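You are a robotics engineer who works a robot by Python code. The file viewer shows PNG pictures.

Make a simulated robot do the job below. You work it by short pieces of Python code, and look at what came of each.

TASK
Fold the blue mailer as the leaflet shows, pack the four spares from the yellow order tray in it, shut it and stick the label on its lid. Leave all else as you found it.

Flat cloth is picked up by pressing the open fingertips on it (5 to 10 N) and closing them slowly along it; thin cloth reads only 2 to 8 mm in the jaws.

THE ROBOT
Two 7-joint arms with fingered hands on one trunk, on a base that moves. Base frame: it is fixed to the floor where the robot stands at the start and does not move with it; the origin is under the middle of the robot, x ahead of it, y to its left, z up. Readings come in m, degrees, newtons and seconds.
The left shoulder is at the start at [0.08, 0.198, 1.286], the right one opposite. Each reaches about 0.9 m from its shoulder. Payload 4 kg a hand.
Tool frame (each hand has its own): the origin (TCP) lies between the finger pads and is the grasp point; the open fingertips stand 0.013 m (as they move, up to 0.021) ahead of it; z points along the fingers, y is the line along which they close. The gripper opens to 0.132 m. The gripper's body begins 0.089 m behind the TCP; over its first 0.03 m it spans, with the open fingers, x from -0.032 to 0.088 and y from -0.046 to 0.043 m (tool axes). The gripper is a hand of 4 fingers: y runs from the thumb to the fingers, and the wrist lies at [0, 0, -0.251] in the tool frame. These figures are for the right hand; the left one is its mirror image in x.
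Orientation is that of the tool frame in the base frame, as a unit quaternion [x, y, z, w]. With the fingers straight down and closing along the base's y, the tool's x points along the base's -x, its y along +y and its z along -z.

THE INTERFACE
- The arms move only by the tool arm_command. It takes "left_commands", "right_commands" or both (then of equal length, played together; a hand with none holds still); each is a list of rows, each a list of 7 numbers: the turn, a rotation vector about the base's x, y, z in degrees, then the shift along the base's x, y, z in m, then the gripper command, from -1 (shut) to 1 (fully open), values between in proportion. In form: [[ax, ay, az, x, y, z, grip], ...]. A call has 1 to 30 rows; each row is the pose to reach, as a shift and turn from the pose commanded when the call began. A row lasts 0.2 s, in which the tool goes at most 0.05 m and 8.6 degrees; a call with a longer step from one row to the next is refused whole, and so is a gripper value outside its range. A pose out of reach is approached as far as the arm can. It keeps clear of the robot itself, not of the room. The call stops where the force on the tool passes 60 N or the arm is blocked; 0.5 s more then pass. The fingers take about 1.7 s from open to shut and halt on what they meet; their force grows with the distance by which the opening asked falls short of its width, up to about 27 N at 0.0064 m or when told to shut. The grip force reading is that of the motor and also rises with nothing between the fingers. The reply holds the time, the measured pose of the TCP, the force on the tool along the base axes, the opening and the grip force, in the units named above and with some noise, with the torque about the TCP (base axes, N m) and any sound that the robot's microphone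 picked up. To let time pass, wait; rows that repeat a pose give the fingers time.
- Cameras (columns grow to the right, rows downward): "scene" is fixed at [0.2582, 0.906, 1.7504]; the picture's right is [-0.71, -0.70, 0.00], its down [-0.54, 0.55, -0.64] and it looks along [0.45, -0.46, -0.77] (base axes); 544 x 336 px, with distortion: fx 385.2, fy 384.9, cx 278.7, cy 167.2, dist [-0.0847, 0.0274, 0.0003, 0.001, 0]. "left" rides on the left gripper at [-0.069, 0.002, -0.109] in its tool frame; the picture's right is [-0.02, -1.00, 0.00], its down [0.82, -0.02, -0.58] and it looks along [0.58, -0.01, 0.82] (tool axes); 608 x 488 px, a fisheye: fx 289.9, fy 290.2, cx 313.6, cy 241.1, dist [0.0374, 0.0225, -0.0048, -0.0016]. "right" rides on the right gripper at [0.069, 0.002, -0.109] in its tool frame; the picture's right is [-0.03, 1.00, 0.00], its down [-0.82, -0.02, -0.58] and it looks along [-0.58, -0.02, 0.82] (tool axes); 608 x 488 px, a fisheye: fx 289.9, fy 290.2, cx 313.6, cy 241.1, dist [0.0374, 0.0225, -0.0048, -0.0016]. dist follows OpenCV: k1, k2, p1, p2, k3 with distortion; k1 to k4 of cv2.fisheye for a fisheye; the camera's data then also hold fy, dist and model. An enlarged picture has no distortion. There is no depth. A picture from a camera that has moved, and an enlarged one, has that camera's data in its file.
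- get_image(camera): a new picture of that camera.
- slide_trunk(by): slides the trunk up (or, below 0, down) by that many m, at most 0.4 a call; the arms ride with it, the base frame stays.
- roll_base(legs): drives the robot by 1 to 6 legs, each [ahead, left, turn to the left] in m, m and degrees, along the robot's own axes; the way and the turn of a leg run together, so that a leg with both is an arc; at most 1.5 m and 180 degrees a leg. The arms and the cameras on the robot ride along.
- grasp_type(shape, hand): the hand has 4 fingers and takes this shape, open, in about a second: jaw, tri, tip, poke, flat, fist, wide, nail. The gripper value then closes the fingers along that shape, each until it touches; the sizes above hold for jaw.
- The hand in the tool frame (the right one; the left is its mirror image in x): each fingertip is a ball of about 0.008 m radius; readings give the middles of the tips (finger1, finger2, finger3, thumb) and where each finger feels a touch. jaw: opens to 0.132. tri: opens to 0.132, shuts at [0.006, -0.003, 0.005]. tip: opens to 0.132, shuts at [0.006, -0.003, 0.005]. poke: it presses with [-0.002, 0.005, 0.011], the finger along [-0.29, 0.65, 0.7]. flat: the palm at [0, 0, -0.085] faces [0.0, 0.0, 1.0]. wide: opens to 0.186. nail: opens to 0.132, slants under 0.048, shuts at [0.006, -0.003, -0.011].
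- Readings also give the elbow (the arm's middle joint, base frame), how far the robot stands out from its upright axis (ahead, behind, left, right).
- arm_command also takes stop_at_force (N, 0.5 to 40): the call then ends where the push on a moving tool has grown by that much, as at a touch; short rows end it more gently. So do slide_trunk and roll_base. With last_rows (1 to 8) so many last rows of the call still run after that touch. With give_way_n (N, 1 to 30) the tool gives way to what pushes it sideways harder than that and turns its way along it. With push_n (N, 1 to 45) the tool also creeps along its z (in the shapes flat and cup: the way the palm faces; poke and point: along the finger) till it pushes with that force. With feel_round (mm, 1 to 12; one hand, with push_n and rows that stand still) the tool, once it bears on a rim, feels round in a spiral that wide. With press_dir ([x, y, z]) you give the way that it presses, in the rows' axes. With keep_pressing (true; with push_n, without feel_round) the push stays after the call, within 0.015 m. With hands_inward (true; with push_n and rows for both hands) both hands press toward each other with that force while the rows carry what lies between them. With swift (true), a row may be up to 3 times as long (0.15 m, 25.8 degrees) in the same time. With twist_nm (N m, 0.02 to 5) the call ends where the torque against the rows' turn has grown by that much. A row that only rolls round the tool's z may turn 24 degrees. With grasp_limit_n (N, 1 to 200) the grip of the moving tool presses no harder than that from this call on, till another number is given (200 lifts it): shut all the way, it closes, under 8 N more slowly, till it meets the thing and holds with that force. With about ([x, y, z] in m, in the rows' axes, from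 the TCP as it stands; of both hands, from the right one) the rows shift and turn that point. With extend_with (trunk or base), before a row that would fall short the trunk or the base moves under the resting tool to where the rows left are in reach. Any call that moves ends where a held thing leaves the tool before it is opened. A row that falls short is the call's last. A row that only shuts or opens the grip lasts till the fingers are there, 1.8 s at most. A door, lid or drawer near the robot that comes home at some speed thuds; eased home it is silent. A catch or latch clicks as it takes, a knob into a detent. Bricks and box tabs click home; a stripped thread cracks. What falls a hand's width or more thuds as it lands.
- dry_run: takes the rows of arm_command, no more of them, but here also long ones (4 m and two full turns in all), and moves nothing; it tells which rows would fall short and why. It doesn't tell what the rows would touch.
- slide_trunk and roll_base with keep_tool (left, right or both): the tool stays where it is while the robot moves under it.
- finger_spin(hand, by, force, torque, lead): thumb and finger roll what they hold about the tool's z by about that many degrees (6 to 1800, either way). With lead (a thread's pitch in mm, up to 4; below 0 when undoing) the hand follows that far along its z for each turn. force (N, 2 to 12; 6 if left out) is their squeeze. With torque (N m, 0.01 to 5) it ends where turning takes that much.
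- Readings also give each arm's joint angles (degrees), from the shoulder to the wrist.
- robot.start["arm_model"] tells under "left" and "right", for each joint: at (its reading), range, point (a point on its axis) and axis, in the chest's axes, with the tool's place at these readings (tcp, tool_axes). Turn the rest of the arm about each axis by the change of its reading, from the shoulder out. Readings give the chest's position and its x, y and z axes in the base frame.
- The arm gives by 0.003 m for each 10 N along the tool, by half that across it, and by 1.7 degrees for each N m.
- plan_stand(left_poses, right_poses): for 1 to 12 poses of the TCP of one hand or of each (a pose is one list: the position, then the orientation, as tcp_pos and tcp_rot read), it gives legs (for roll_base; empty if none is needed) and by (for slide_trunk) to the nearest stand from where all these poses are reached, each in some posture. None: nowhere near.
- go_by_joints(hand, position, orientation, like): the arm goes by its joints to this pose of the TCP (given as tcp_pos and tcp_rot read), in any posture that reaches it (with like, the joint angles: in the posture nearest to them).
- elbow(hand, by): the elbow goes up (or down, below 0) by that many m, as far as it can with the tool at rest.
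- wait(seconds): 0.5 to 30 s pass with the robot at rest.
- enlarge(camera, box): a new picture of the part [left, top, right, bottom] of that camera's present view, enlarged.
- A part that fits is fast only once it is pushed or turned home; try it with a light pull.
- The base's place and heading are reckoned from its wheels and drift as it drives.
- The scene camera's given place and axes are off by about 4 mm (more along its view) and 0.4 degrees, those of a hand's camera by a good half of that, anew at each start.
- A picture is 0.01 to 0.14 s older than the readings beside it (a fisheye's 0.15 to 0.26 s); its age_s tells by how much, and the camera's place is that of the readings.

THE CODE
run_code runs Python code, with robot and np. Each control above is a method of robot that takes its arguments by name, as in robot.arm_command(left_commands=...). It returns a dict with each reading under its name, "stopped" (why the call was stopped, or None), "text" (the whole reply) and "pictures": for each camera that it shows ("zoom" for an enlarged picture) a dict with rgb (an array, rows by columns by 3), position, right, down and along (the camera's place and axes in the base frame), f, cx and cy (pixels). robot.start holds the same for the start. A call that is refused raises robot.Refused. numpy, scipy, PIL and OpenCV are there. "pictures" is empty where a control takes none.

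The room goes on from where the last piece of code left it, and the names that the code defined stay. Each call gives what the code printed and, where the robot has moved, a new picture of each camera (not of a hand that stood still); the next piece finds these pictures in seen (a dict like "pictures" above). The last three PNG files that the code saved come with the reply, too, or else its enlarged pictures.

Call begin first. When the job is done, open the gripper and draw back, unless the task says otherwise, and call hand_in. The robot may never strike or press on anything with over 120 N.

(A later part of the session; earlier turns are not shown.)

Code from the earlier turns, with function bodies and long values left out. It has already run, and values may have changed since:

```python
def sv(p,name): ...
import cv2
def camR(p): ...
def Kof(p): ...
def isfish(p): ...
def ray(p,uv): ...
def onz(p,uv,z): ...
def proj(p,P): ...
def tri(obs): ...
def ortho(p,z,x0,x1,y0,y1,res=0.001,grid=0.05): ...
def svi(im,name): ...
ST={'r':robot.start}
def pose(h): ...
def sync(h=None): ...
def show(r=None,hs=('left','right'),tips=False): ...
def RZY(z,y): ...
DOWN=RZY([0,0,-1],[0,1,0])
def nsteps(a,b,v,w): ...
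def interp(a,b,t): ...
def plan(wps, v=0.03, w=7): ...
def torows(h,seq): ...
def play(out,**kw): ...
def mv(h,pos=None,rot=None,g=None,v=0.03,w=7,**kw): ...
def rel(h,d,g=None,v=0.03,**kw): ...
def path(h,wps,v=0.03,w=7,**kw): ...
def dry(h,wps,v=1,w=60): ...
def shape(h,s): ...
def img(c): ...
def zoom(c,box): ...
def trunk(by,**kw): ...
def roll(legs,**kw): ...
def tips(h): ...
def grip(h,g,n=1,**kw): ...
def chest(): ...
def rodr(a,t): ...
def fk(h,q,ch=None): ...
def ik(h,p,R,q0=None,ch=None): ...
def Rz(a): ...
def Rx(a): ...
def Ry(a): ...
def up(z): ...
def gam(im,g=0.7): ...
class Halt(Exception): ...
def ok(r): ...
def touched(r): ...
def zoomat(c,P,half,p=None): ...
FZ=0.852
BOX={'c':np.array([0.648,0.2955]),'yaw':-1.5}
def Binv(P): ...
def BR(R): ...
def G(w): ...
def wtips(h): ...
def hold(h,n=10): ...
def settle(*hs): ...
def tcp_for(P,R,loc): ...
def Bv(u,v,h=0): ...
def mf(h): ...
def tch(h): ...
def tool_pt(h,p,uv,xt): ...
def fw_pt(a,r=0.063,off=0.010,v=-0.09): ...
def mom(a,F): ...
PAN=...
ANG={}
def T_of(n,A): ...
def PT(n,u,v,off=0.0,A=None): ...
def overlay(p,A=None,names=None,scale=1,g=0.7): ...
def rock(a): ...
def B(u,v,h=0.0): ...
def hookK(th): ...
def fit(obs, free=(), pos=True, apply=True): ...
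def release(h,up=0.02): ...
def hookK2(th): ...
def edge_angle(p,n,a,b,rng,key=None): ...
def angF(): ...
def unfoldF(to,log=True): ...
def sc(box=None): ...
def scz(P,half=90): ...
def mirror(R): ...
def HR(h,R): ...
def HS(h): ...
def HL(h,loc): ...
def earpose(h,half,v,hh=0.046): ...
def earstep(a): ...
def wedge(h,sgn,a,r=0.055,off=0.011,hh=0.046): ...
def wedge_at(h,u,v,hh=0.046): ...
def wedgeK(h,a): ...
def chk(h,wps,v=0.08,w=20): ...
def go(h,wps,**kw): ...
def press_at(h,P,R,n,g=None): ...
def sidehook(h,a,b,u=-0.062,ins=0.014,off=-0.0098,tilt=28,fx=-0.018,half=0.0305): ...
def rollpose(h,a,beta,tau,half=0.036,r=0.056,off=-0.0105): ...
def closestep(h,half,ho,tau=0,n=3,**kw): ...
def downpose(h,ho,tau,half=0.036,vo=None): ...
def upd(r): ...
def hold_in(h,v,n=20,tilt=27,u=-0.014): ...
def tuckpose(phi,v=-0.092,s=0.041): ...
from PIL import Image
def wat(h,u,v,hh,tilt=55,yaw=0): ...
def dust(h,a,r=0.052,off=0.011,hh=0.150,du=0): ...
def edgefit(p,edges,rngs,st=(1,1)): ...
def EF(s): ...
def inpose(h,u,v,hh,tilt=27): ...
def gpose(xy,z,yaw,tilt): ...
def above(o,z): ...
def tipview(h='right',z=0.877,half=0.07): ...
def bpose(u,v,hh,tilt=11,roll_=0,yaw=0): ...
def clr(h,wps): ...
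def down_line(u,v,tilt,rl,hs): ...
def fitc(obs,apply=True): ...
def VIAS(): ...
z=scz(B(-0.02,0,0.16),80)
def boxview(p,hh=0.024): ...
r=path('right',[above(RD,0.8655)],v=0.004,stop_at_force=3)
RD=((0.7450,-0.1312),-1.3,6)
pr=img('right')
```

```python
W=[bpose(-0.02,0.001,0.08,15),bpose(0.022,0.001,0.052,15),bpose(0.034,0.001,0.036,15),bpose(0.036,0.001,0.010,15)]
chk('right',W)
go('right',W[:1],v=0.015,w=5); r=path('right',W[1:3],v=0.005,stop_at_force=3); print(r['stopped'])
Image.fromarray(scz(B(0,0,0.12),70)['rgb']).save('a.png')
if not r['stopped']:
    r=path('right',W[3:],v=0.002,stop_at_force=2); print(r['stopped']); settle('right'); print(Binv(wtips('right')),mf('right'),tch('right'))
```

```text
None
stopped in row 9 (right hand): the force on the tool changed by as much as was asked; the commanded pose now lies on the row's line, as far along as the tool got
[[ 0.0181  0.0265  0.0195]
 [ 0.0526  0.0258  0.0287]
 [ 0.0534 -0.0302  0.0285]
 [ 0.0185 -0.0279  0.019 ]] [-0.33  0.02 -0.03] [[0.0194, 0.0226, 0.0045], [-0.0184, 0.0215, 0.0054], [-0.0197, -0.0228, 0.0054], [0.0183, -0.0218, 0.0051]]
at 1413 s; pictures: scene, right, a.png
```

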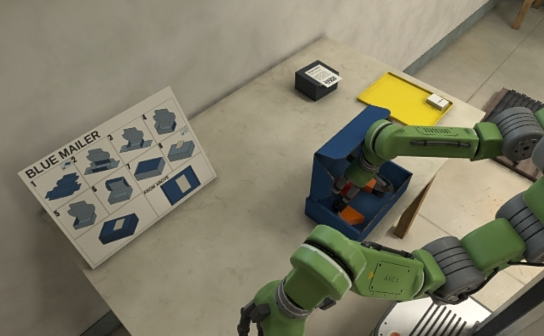

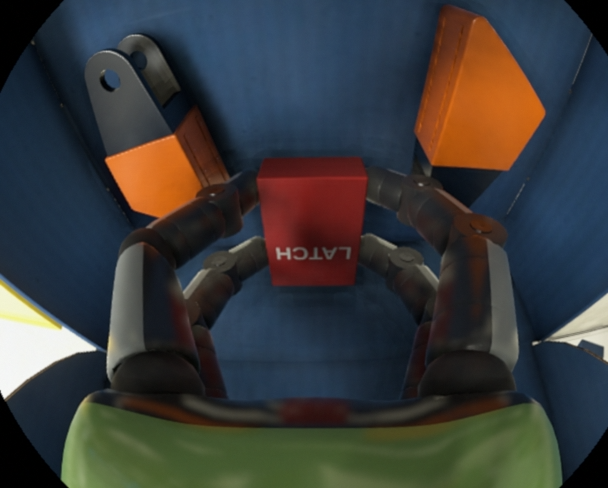

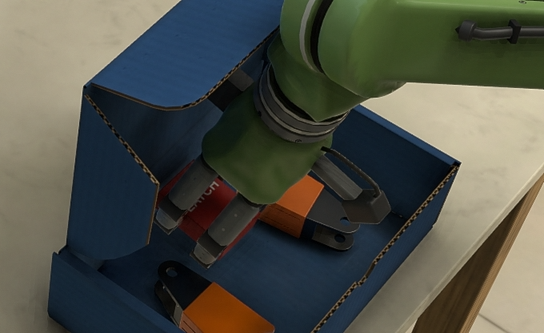

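```python
r=path('right',[bpose(0.036,0.003,0.010,15)],v=0.0015,stop_at_force=3); print(r['stopped']); settle('right'); print(Binv(wtips('right')),mf('right'),tch('right'))
Image.fromarray(scz(B(0,0,0.12),70)['rgb']).save('a.png')
```

```text
stopped in row 7 (right hand): the force on the tool changed by as much as was asked; the commanded pose now lies on the row's line, as far along as the tool got
[[ 0.0178  0.028   0.0121]
 [ 0.0522  0.0273  0.0214]
 [ 0.0529 -0.0287  0.0213]
 [ 0.018  -0.0264  0.0117]] [-0.08 -0.4   0.79] [[0.0186, 0.0226, 0.0049], [-0.0181, 0.0221, 0.0048], [-0.0193, -0.0229, 0.005], [0.0182, -0.0223, 0.0056]]
at 1416 s; pictures: scene, right, a.png
```

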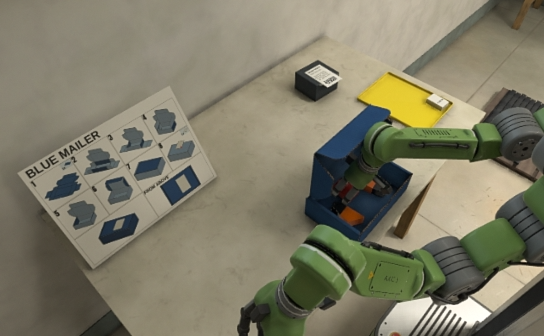

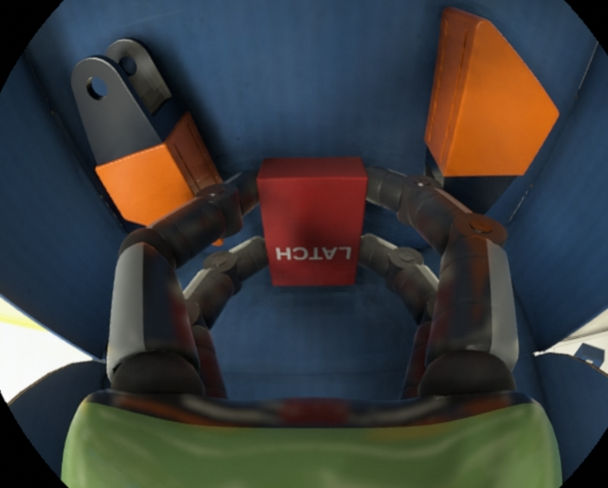

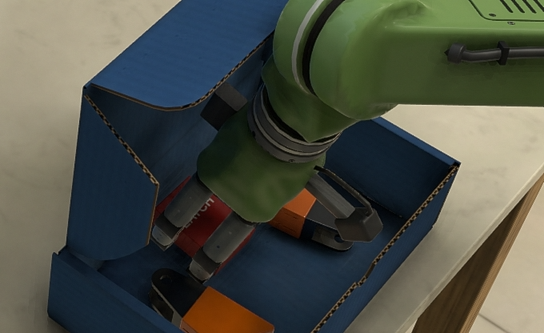

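```python
grip('right',G(0.050),5); settle('right'); print(tch('right'),mf('right'))
go('right',[bpose(0.032,0.002,0.042,15),bpose(0.015,0.001,0.056,15),bpose(-0.02,0.001,0.08,15),bpose(-0.07,0.0,0.14,14)],v=0.01,w=5); settle('right')
pr=img('right'); Image.fromarray(boxview(pr,0.021)).save('b.png'); Image.fromarray(overlay(pr,scale=1.6,names=['F','K','lid','tuck','sR','sL','iR','iL','dR','dL'])).save('c.png')
WH=((0.5965+0.002,-0.2617+0.002),-3,3)
clr('right',[gpose((0.68,-0.10),0.99,0,5),above(WH,0.96),above(WH,0.87)])
```

```text
None [-0.15  0.2   0.29]
   [   7.    2.   72.   34.   47. -129.  -51.] 0.0 [0.216 0.337]
   [  29.   -5.   71.   40.   49. -130.  -68.] 0.0 [0.203 0.347]
   [  29.   -3.   57.   41.   39. -114.  -78.] 0.0 [0.208 0.343]
at 1423 s; pictures: scene, right, b.png, c.png
```

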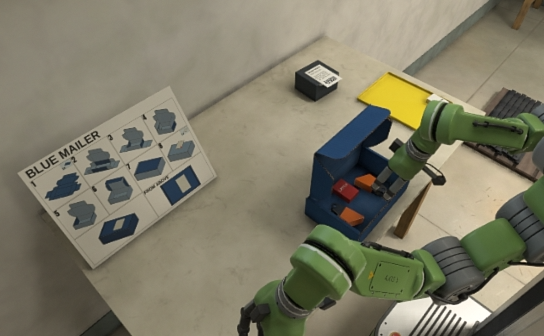

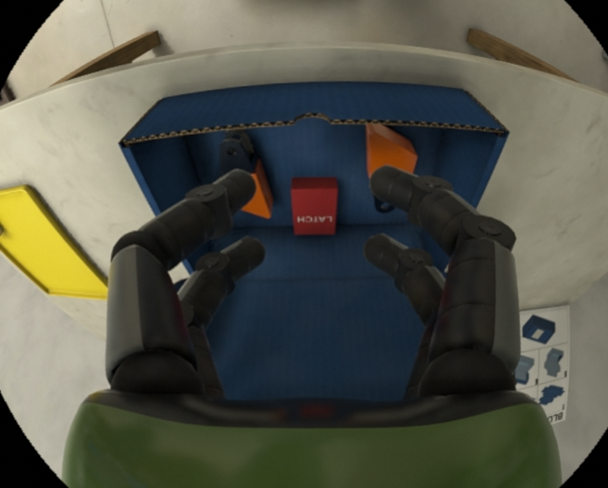

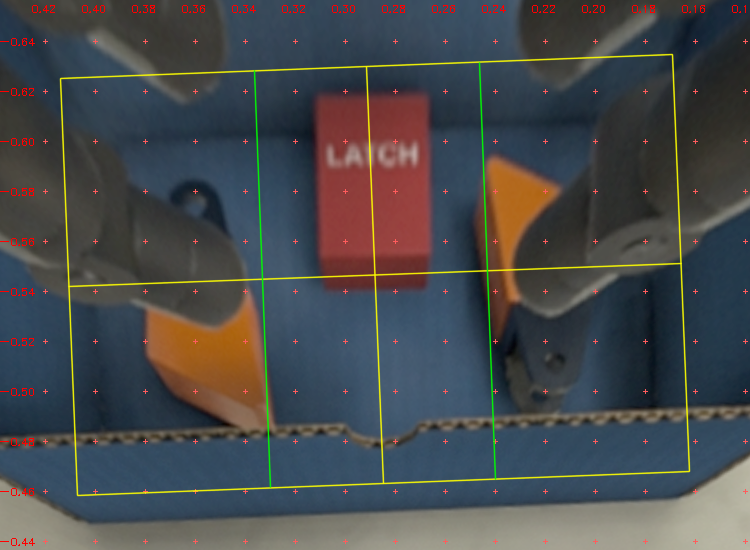

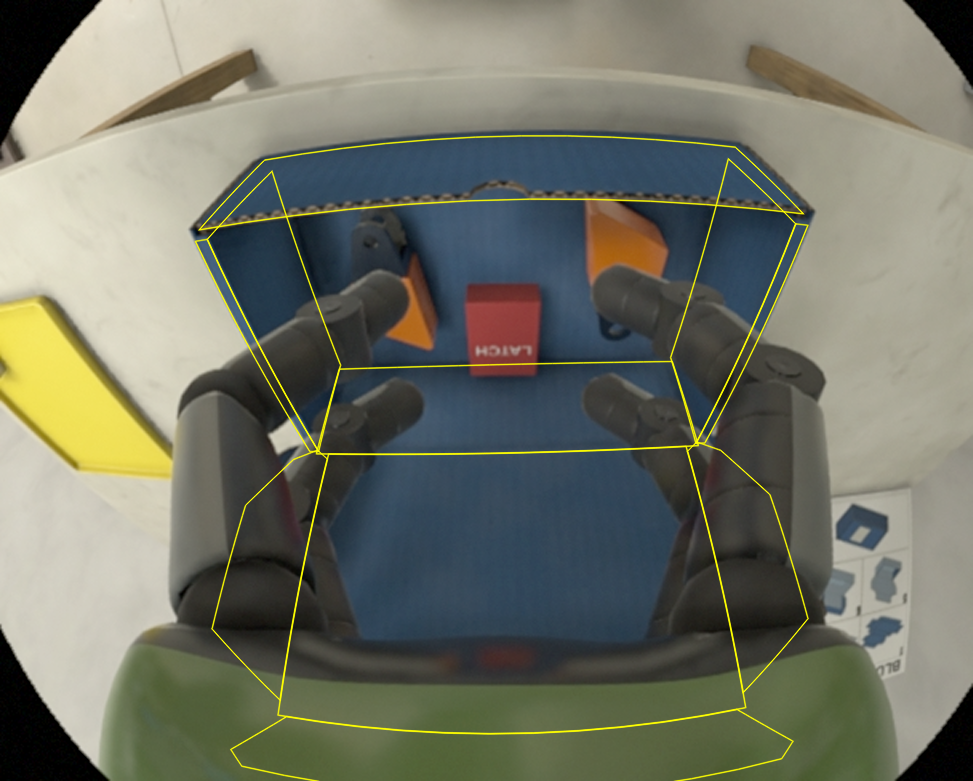

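```python
go('right',VIAS()[::-1][1:]+[gpose((0.67,-0.10),0.99,0,5)+(G(0.050),),above(WH,0.95),above(WH,0.897)],v=0.03,w=7); settle('right'); upd(robot.wait(seconds=0.5))
Image.fromarray(tipview(z=0.873)).save('a.png'); Image.fromarray(tipview(z=0.863)).save('b.png')
```

```text
at 1429 s; pictures: scene, right, a.png, b.png
```

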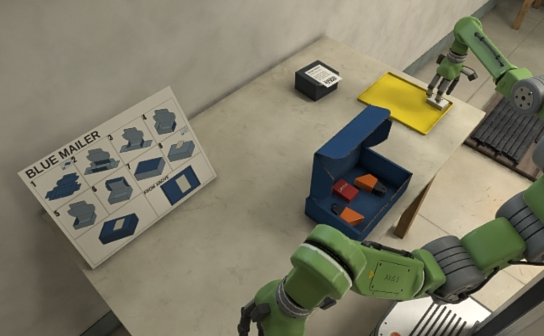

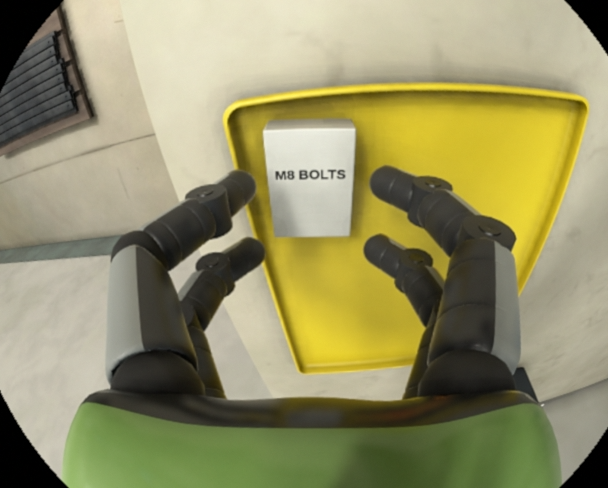

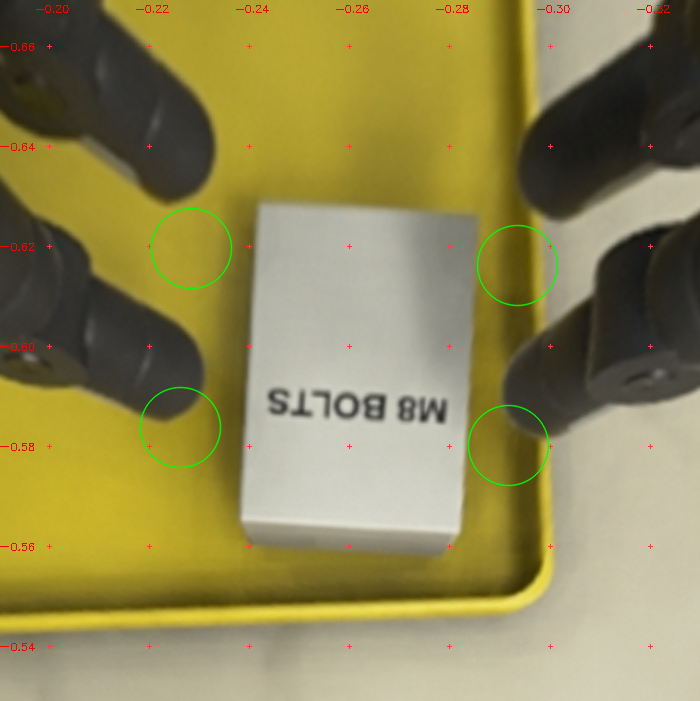

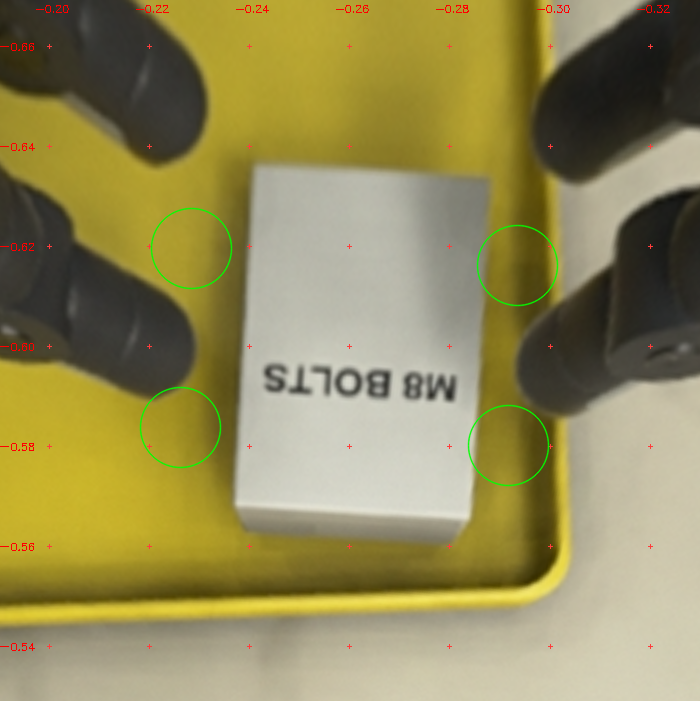

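```python
WH=((0.5965,-0.2617),-3,5)
go('right',[above(WH,0.888)+(G(0.054),)],v=0.004); grip('right',G(0.048),3); settle('right'); print(wtips('right').round(4))
r=path('right',[above(WH,0.8675)],v=0.002,stop_at_force=3); print(r['stopped']); settle('right'); print(wtips('right').round(4),mf('right'),tch('right'))
```

```text
[[ 0.5806 -0.23    0.8816]
 [ 0.616  -0.2311  0.8853]
 [ 0.6133 -0.2956  0.8856]
 [ 0.5779 -0.2939  0.8814]]
None
[[ 0.5794 -0.2276  0.8673]
 [ 0.6149 -0.2291  0.871 ]
 [ 0.6116 -0.2935  0.8712]
 [ 0.5762 -0.2916  0.8671]] [-0.25  0.15  0.27] None
at 1435 s; pictures: scene, right
```

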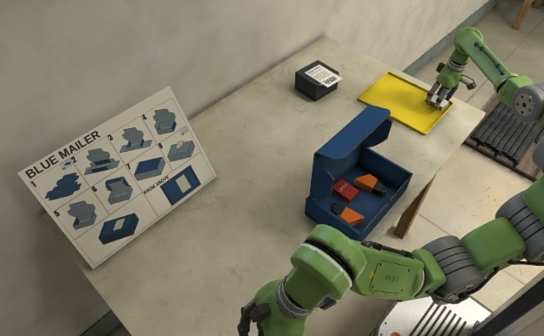

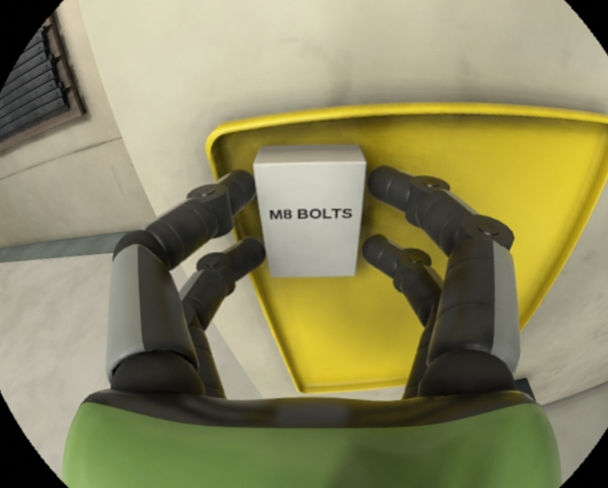

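```python
r=path('right',[above(WH,0.8650)],v=0.001,stop_at_force=3); print(r['stopped']); settle('right'); print(wtips('right').round(4),mf('right'),tch('right'))
grip('right',-1,7,grasp_limit_n=14); settle('right'); print(ST['r']['right_grip_width'],tch('right'),mf('right'))
ok(rel('right',[0,0,0.025],v=0.005)); settle('right'); print(ST['r']['right_grip_width'],tch('right'),mf('right'))
assert ST['r']['right_grip_width']>0.035 and all(t is not None for t in tch('right'))
go('right',[above(WH,0.95),gpose((0.67,-0.10),0.99,0,5)]+VIAS()+[bpose(-0.05,0.0,0.125,10)],v=0.025,w=7); settle('right')
pr=img('right'); Image.fromarray(overlay(pr,scale=1.6,names=['F','K','lid','tuck','sR','sL','iR','iL','dR','dL'])).save('a.png'); print(ST['r']['right_grip_width'],ST['r']['right_joint angles'])
```

```text
None
[[ 0.5809 -0.2295  0.8634]
 [ 0.6164 -0.2309  0.8675]
 [ 0.6127 -0.2945  0.8683]
 [ 0.5778 -0.2934  0.8634]] [-0.31  1.19  2.4 ] [[0.0231, 0.0325, 0.0152], None, [-0.0191, -0.0378, 0.0096], None]
0.04 [[0.0193, 0.0244, 0.0056], [-0.0178, 0.0231, 0.0052], [-0.0172, -0.022, 0.0048], [0.0187, -0.0218, 0.0051]] [-0.16  0.43  1.37]
0.04 [[0.0187, 0.0234, 0.0052], [-0.018, 0.0234, 0.0052], [-0.0188, -0.0215, 0.0052], [0.0183, -0.0212, 0.005]] [-0.15 -0.17 -0.46]
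0.04 [-50.2, -17.9, 86.8, 38.0, 36.1, -124.6, 0.2]
at 1449 s; pictures: scene, right, a.png
```

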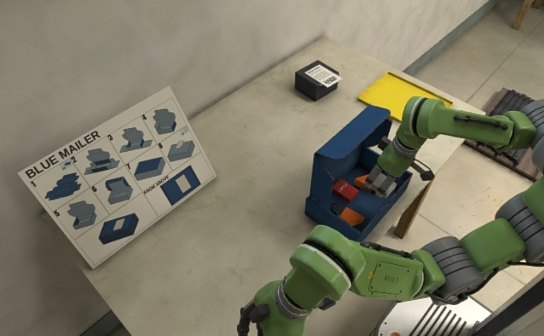

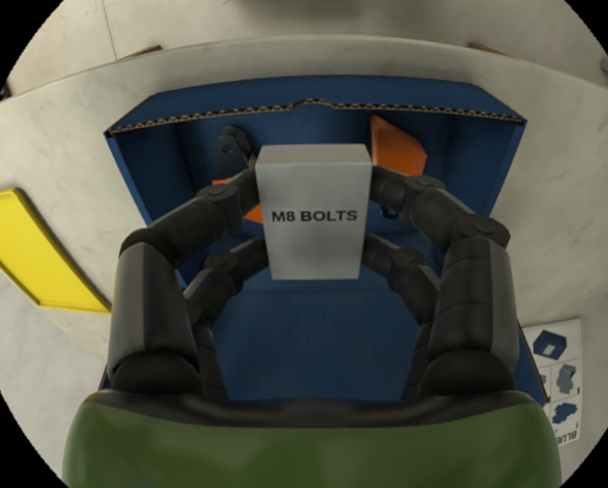

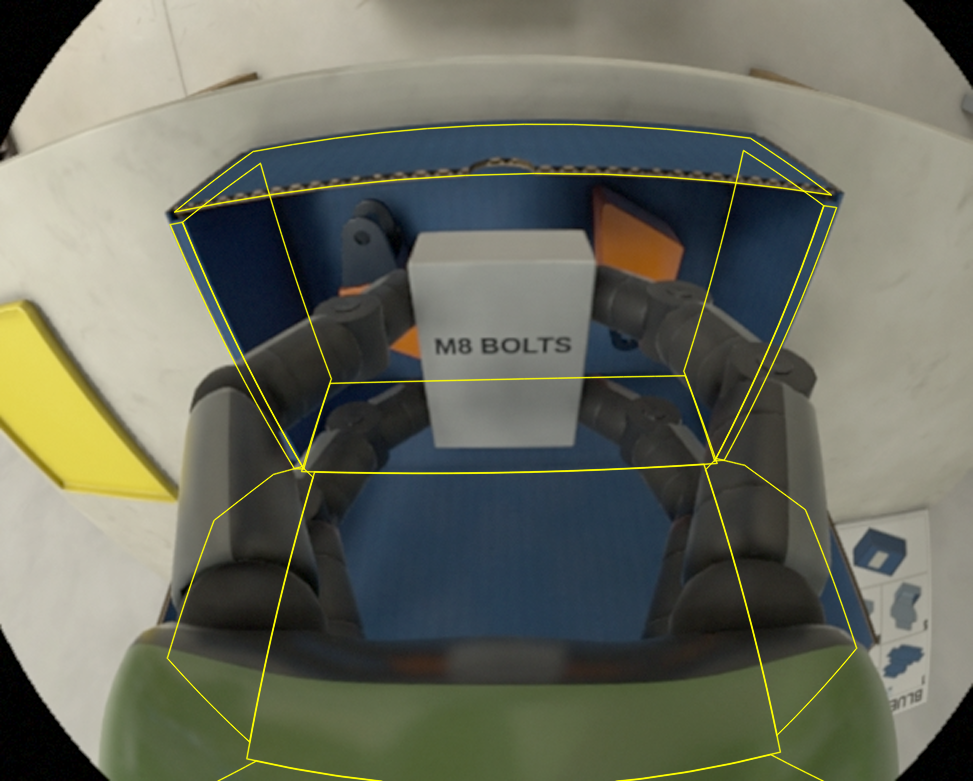

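```python
W=[bpose(-0.040,-0.001,0.10,8),bpose(-0.032,-0.001,0.06,7),bpose(-0.029,-0.001,0.028,7),bpose(-0.028,-0.001,0.006,7)]
chk('right',W)
go('right',W[:2],v=0.012,w=5); r=path('right',W[2:3],v=0.005,stop_at_force=3.5); print(r['stopped'])
if not r['stopped']:
    r=path('right',W[3:],v=0.0015,stop_at_force=3); print(r['stopped']); settle('right'); T=Binv(wtips('right')); print(T,mf('right'),tch('right'))
    if T[:,2].min()<0.0135:
        grip('right',G(0.049),5); settle('right'); print(tch('right'),mf('right'))
        go('right',[W[2],W[1],W[0],bpose(-0.07,0.0,0.14,14)],v=0.01,w=5); settle('right')
z=scz(B(0,0,0.10),70); Image.fromarray(z['rgb']).save('a.png')
pr=img('right'); Image.fromarray(boxview(pr,0.021)).save('b.png')
```

```text
None
stopped in row 7 (right hand): the force on the tool changed by as much as was asked; the commanded pose now lies on the row's line, as far along as the tool got
[[-0.0454  0.0299  0.0206]
 [-0.011   0.0288  0.0253]
 [-0.0111 -0.0269  0.025 ]
 [-0.0458 -0.0261  0.0205]] [ 0.29 -0.4   0.46] [[0.0174, 0.0225, 0.0048], [-0.0181, 0.0221, 0.0047], [-0.0178, -0.0215, 0.0047], [0.0185, -0.0215, 0.005]]
at 1456 s; pictures: scene, right, a.png, b.png
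```

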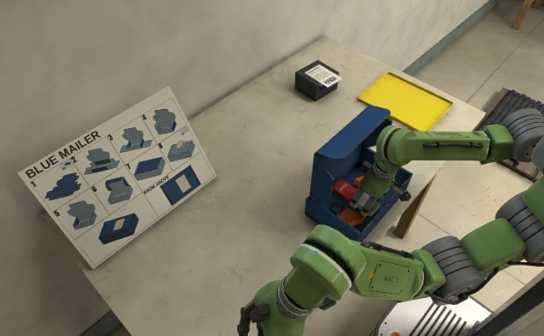

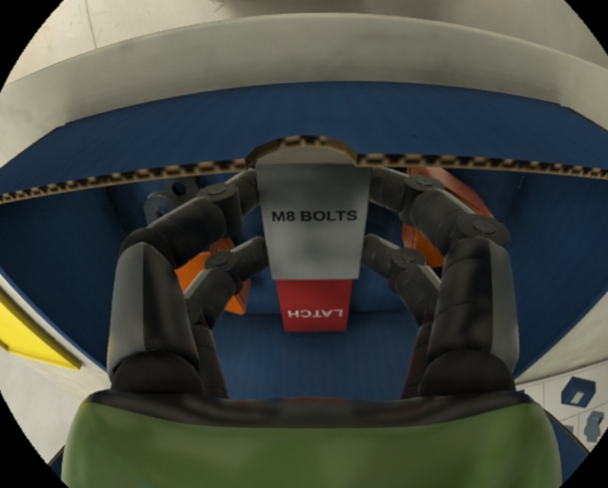

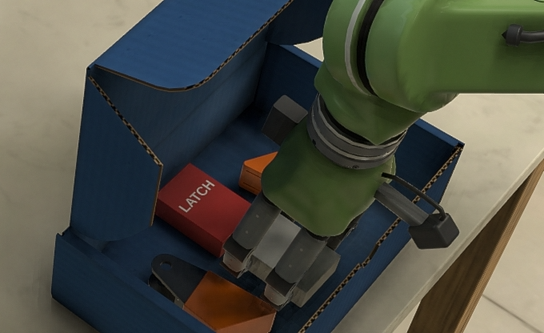

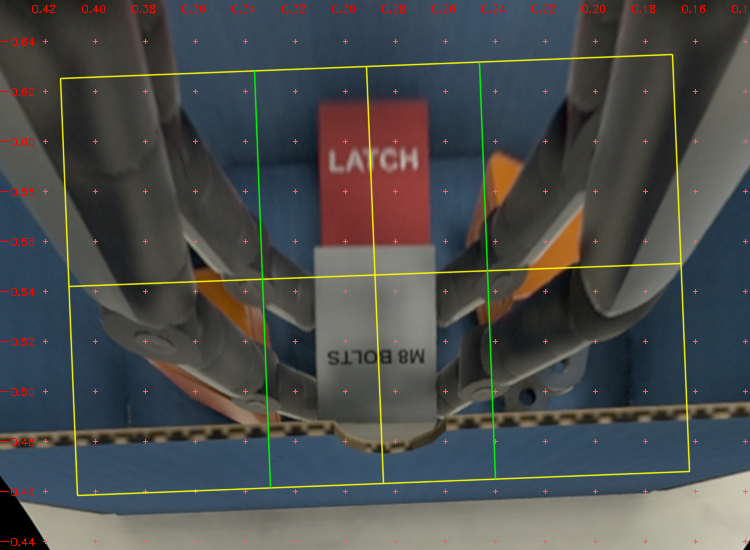

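```python
r=path('right',[bpose(-0.028,-0.005,0.022,7),bpose(-0.028,-0.005,0.006,7)],v=0.0012,stop_at_force=3.5); print(r['stopped']); settle('right'); T=Binv(wtips('right')); print(T,mf('right'),tch('right'))
z=scz(B(0,0,0.06),50); Image.fromarray(z['rgb']).save('a.png')
```

```text
stopped in row 12 (right hand): the force on the tool changed by as much as was asked; the commanded pose now lies on the row's line, as far along as the tool got
[[-0.0454  0.024   0.0142]
 [-0.0098  0.0246  0.0191]
 [-0.0095 -0.0311  0.0189]
 [-0.0442 -0.0306  0.0146]] [-0.34  0.17 -0.25] [[0.018, 0.023, 0.0052], [-0.0183, 0.0229, 0.0045], [-0.0171, -0.0217, 0.0051], [0.0185, -0.0218, 0.0054]]
at 1459 s; pictures: scene, right, a.png
```

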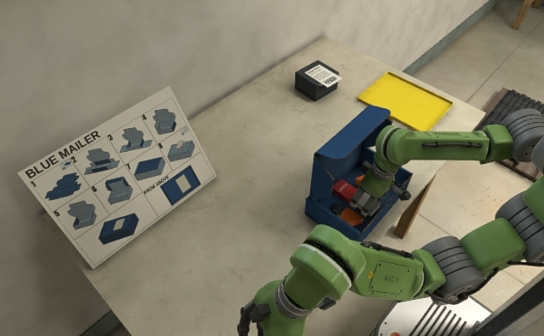

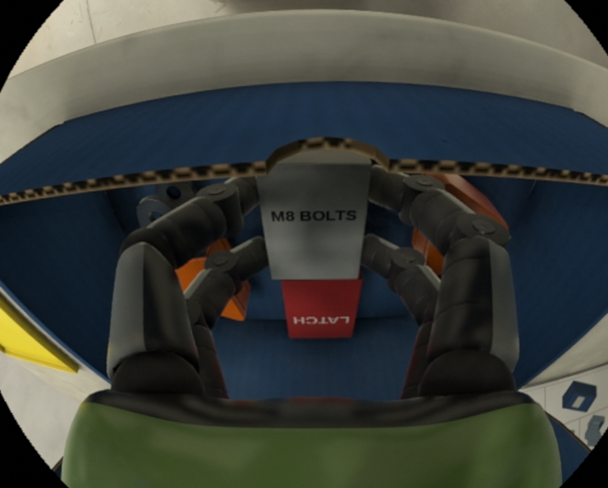

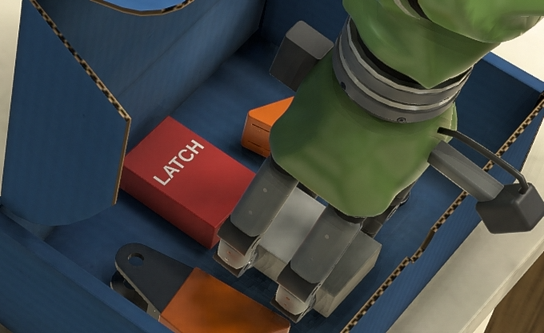

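```python
r=rel('right',[0,0,-0.003],v=0.001,stop_at_force=4); settle('right'); print(Binv(wtips('right'))[:,2],mf('right'))
grip('right',G(0.048),5); settle('right'); print(tch('right'),mf('right'))
go('right',[bpose(-0.029,-0.004,0.03,7),W[1],W[0],bpose(-0.065,0.0,0.15,10)+(1,)],v=0.008,w=5); grip('right',1,4); settle('right')
z=scz(B(0,0,0.10),70); Image.fromarray(z['rgb']).save('a.png')
pr=img('right'); Image.fromarray(boxview(pr,0.021)).save('b.png'); Image.fromarray(overlay(pr,scale=1.6,names=['F','K','lid','tuck','sR','sL','iR','iL','dR','dL'])).save('c.png')
```

```text
[0.0107 0.0156 0.0154 0.0111] [ 0.02 -0.47 -0.48]
None [-0.06  0.27  0.22]
at 1469 s; pictures: scene, right, a.png, b.png, c.png
```

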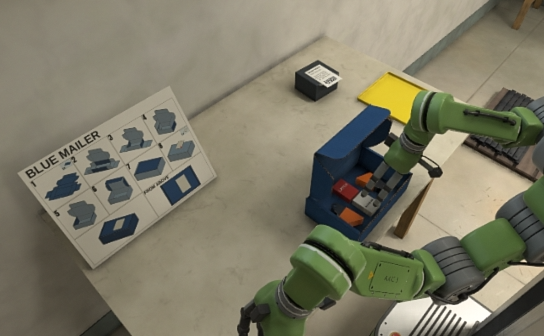

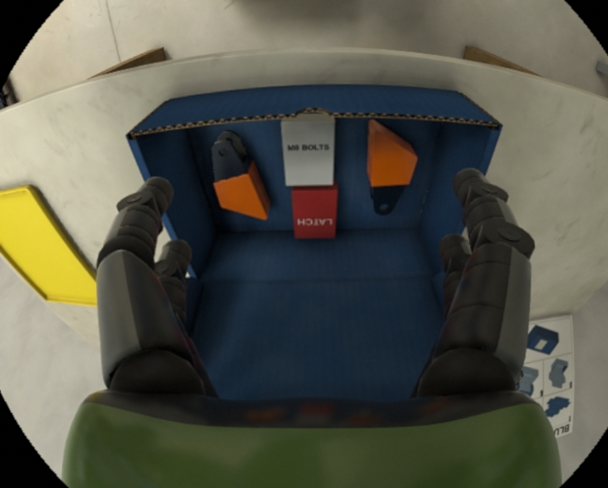

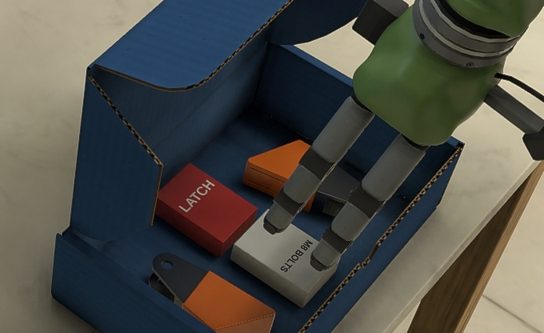

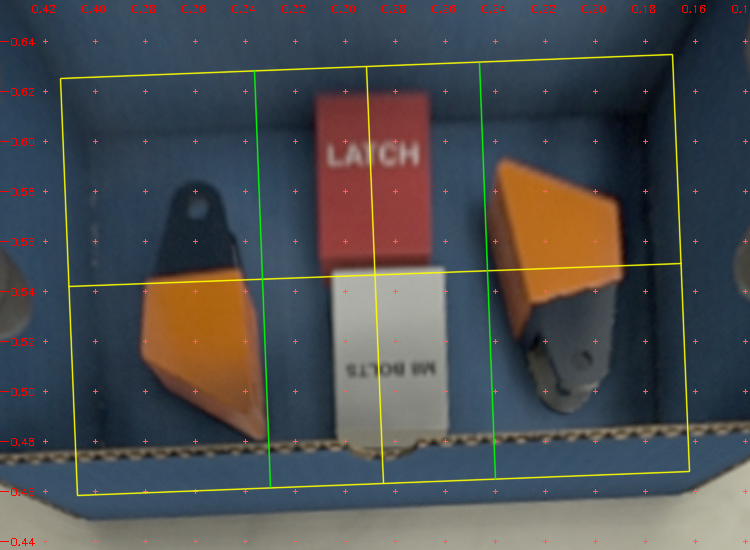

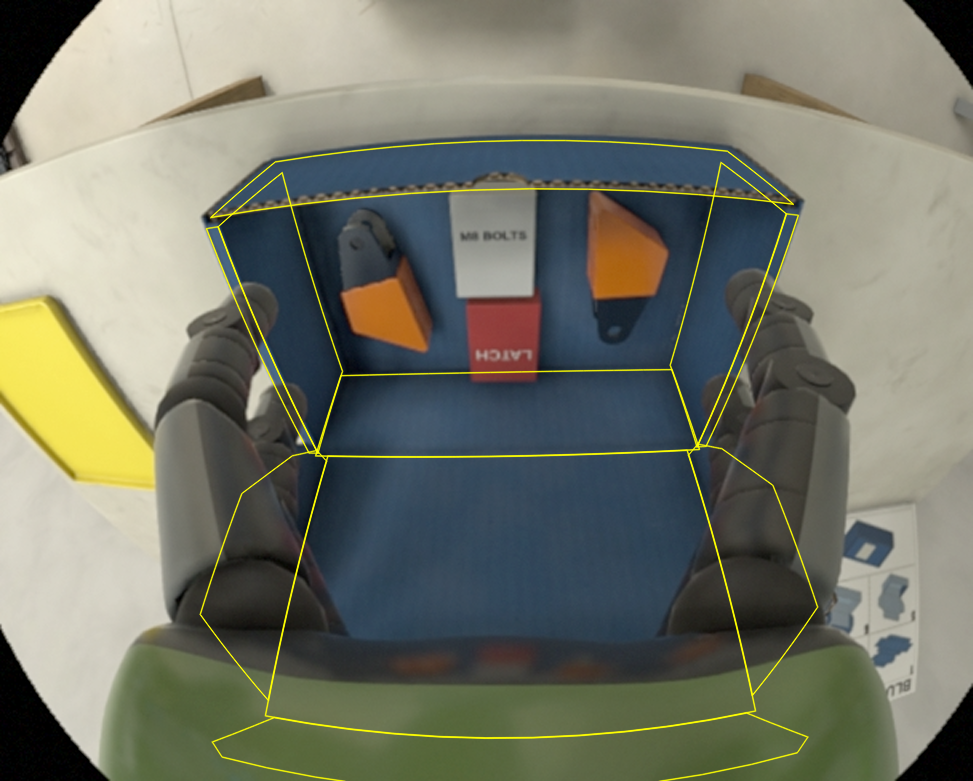

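```python
go('right',[bpose(-0.09,-0.02,0.17,16)],v=0.02)
r=roll([[-0.055,0.128,0]],keep_tool='right'); print(r['stopped']); upd(robot.wait(seconds=1.5)); sync(); print(ST['r']['robot x, y, heading'])
shape('left','wide'); settle('left'); print(ST['r']['left_grip_width'],tips('left').round(4))
for g in (0.9,0.8,1.0):
    grip('left',g,4); settle('left'); print(g,ST['r']['left_grip_width'],tips('left').round(4).tolist())
pr=img('right'); Image.fromarray(overlay(pr,scale=1.6,names=['F','K','lid','tuck','sR','sL','iR','iL','dR','dL'])).save('c.png')
```

```text
None
[0.0416, 0.2781, -0.0]
0.1853 [[-0.0179  0.1022 -0.0136]
 [ 0.0184  0.1013 -0.0124]
 [ 0.0185 -0.1017 -0.0118]
 [-0.0192 -0.1009 -0.014 ]]
0.9 0.1759 [[-0.018, 0.0964, -0.0092], [0.0184, 0.0965, -0.0089], [0.0177, -0.0966, -0.0091], [-0.0193, -0.0966, -0.0092]]
0.8 0.168 [[-0.0184, 0.0908, -0.0057], [0.0178, 0.091, -0.0061], [0.0179, -0.0921, -0.0058], [-0.019, -0.0927, -0.0071]]
1.0 0.1832 [[-0.0175, 0.1025, -0.0128], [0.019, 0.1018, -0.0133], [0.018, -0.1014, -0.0119], [-0.0193, -0.0998, -0.0141]]
at 1482 s; pictures: scene, right, left, c.png
```

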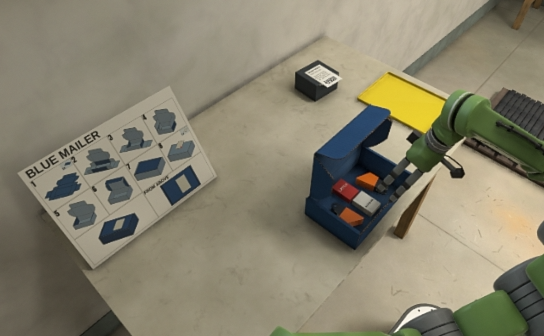

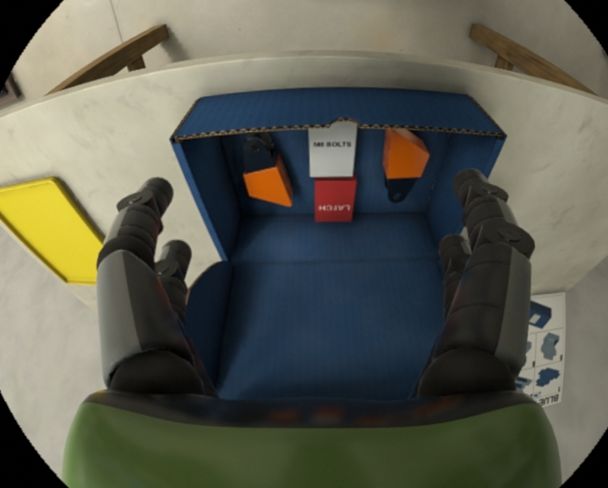

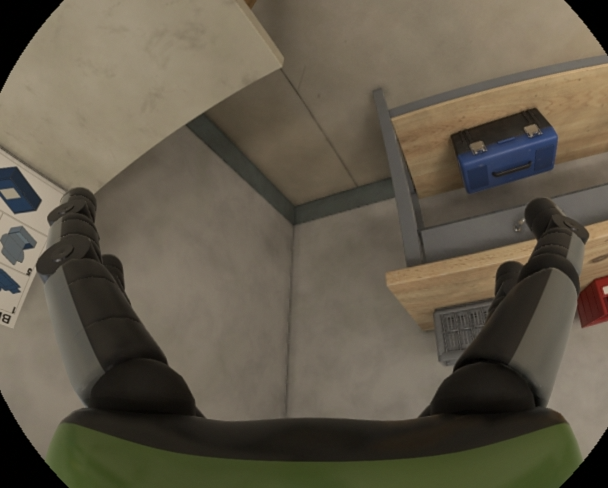

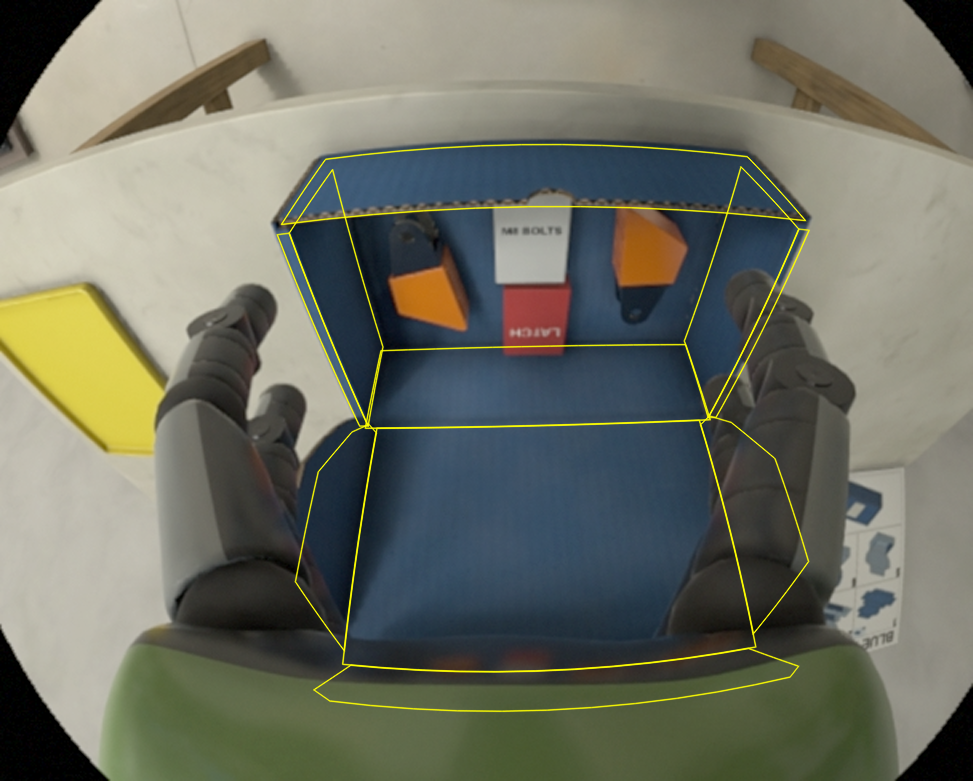

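```python
pl=seen['left']; p,R=pose('left')
def inplane(pic,h,px,xx):
    p,R=pose(h); d=R.inv().apply(np.array(ray(pic,px)).reshape(-1)[-3:]); o=R.inv().apply(np.array(pic['position'])-p); t=(xx-o[0])/d[0]; return (o+t*d).round(4)
for px in [(78,205),(95,205),(97,230),(102,250),(125,295),(160,355),(543,215),(527,210),(530,235),(525,255),(490,295),(452,355)]: print(px,inplane(pl,'left',px,-0.018))
```

```text
(78, 205) [-0.018   0.1124 -0.0088]
(95, 205) [-0.018   0.1009 -0.0094]
(97, 230) [-0.018   0.0846 -0.0297]
(102, 250) [-0.018   0.0736 -0.0418]
(125, 295) [-0.018   0.0527 -0.0609]
(160, 355) [-0.018   0.035  -0.0774]
(543, 215) [-0.018  -0.1071 -0.0088]
(527, 210) [-0.018  -0.0993 -0.005 ]
(530, 235) [-0.018  -0.0848 -0.0268]
(525, 255) [-0.018  -0.0726 -0.0399]
(490, 295) [-0.018  -0.047  -0.0583]
(452, 355) [-0.018  -0.0282 -0.0761]
at 1482 s; pictures: none, as the robot has not moved
```

```python
shape('left','jaw'); settle('left')
def wall_top(v=0.1345,hh=0.0845,tilt=50): return wat('left',0.0,v,hh,tilt,0)
def lidpt(al,r,off=0.010):
    a=np.radians(al+ANG['K']-90); H=Binv(PT('lid',0.161,0))
    return np.array([H[0]-r*np.sin(a)+(off+0.001)*np.cos(a), H[2]+r*np.cos(a)+(off+0.001)*np.sin(a)])
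def push1(al,r=0.148,v=0.02,tilt=5):
    c=lidpt(al,r); R=BR(Ry(-tilt)*DOWN); return tcp_for(B(c[0],v,c[1]),R,[0.018,0,0.005]),R
print('left'); clr('left',[wall_top(0.2,0.16),wall_top()])
print('right'); clr('right',[push1(-6,0.21),push1(-6),push1(0),push1(20),push1(45),push1(70)])
print(Binv(PT('sL',0,PAN['sL'][3][0][1],0.001)),Binv(PT('sL',0,PAN['sL'][3][2][1],0.001)),PAN['sL'][3])
```

```text
left
   [  28.   -6.   81.   16.  104. -143.   41.] 0.0 [0.198 0.343]
   [  20.  -10.   71.   25.   92. -125.   29.] 0.0 [0.193 0.317]
right
   [ -23.   48.   46.   20.   53. -141.  -15.] 0.0 [0.244 0.355]
   [ -23.   40.   45.   27.   48. -135.  -19.] 0.0 [0.236 0.345]
   [ -24.   35.   50.   27.   51. -138.  -17.] 0.0 [0.23  0.334]
   [ -26.   19.   67.   31.   55. -145.  -10.] 0.0 [0.216 0.297]
   [ -29.    1.   77.   39.   56. -146.   -6.] 0.0 [0.213 0.257]
   [ -31.  -11.   75.   50.   52. -140.   -8.] 0.0 [0.221 0.232]
[0.     0.131  0.0755] [-0.      0.1245  0.0755] [(-0.081, 0.2085), (-0.081, 0.215), (0.081, 0.215), (0.081, 0.2085)]
at 1484 s; pictures: scene, left
```

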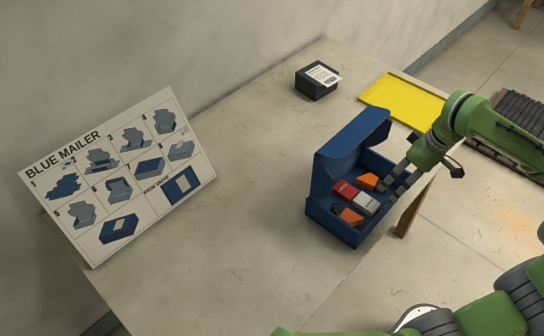

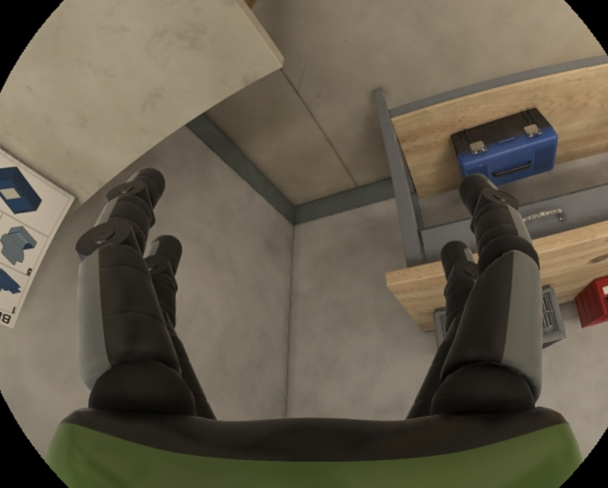

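```python
wl=[(np.array([0.53,0.70,1.06]),HR('left',Rz(-25)*Ry(-20)*Rz(-30)*DOWN),G(0.122)),wat('left',-0.01,0.28,0.19,35,-20),wat('left',0.0,0.19,0.13,50,-5),wall_top(0.142,0.100)]
go('left',wl,v=0.025,w=7); settle('left'); upd(robot.wait(seconds=0.5))
pl=img('left'); Image.fromarray(overlay(pl,scale=1.6,names=['F','K','lid','sL','oL','dL'])).save('a.png')
z=scz(B(0,0.1,0.08),50); Image.fromarray(z['rgb']).save('b.png')
print(Binv(wtips('left')))
```

```text
[[ 0.0697  0.1399  0.0998]
 [ 0.0695  0.1632  0.073 ]
 [-0.0684  0.1641  0.0735]
 [-0.0683  0.14    0.1018]]
at 1492 s; pictures: scene, left, a.png, b.png
```

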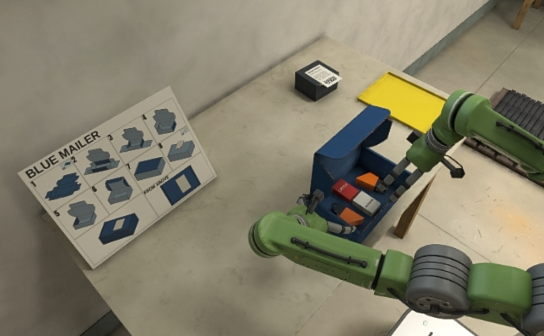

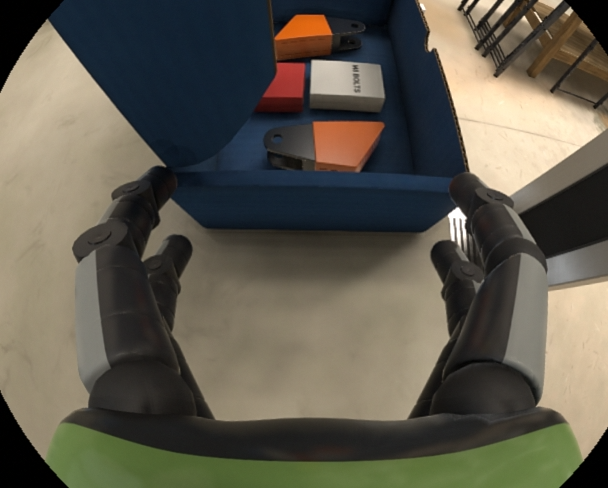

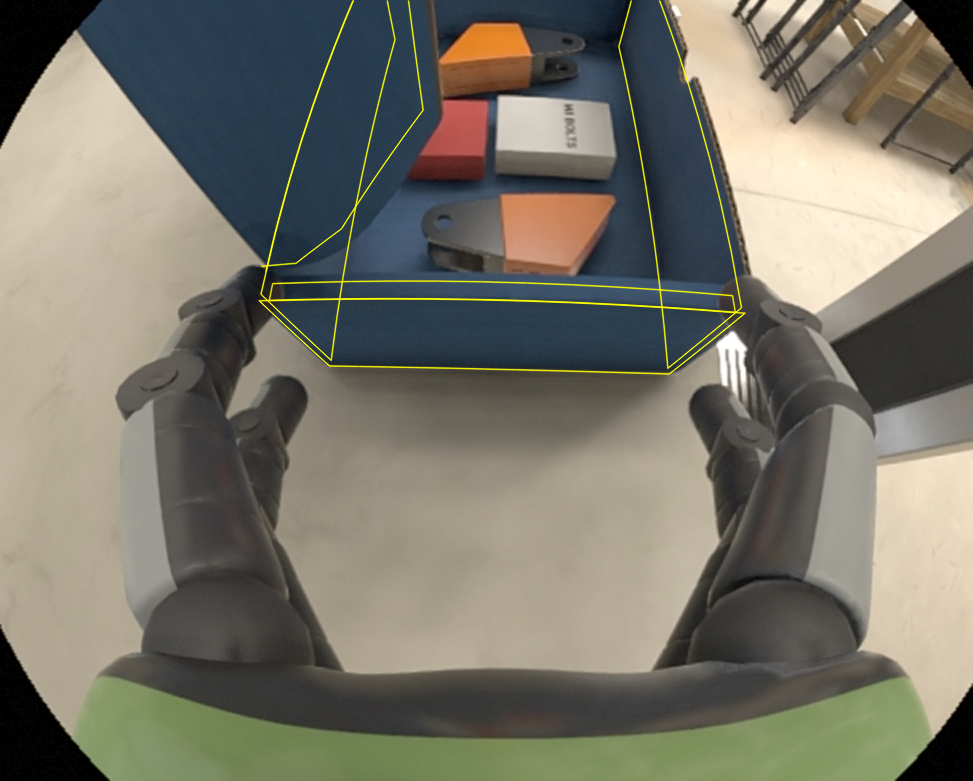

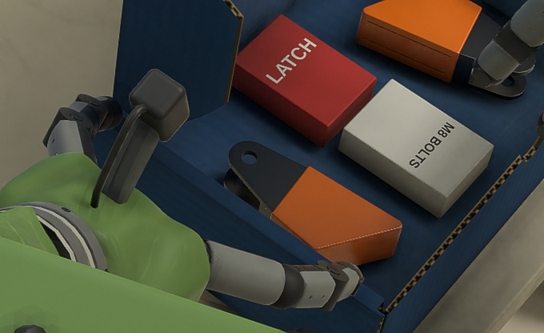

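```python
go('left',[wall_top(0.1345,0.094)],v=0.004); settle('left')
r=rel('left',[0,0,-0.016],v=0.001,stop_at_force=3); print(r['stopped']); settle('left')
def contacts(h):
    p,R=pose(h); T=wtips(h); out=[]
    for i,t in enumerate(tch(h) or []):
        if t is not None: c=p+R.apply(t); out.append((i,Binv(c).round(4),Binv(T[i]).round(4)))
    return out
print(mf('left'),Binv(wtips('left'))); [print(c) for c in contacts('left')]
```

```text
stopped in row 12 (left hand): the force on the tool changed by as much as was asked; the commanded pose now lies on the row's line, as far along as the tool got
[0.06 0.21 0.34] [[ 0.0696  0.1353  0.0841]
 [ 0.0692  0.1572  0.0564]
 [-0.0687  0.1581  0.0563]
 [-0.0686  0.1343  0.0849]]
at 1497 s; pictures: scene, left
```

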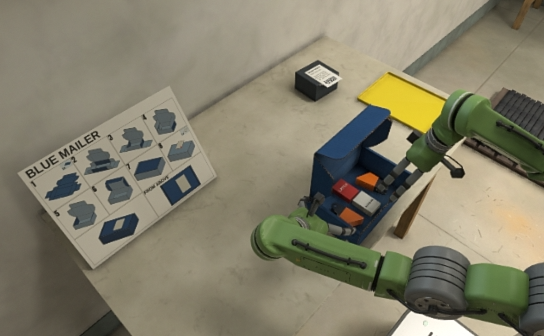

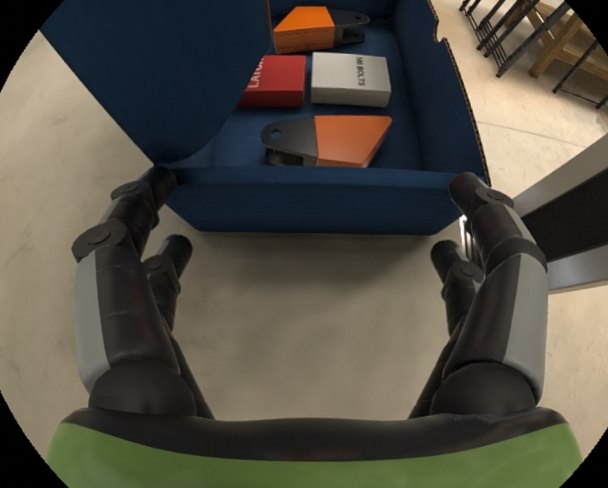

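```python
hold('left',6); upd(robot.wait(seconds=0.8))
print(mf('left'),ST['r']['left_moment'],Binv(wtips('left'))); [print(c) for c in contacts('left')]
pl=img('left'); Image.fromarray(overlay(pl,scale=1.6,names=['F','K','lid','sL','oL','dL'])).save('a.png')
```

```text
[-0.12  2.58  5.74] [-0.15, -0.14, -0.04] [[ 0.071   0.1369  0.0797]
 [ 0.0706  0.1591  0.0529]
 [-0.0673  0.1601  0.0522]
 [-0.0679  0.1358  0.08  ]]
(0, array([0.0764, 0.1317, 0.0758]), array([0.071 , 0.1369, 0.0797]))
(3, array([-0.0727,  0.1306,  0.0765]), array([-0.0679,  0.1358,  0.08  ]))
at 1499 s; pictures: scene, left, a.png
```

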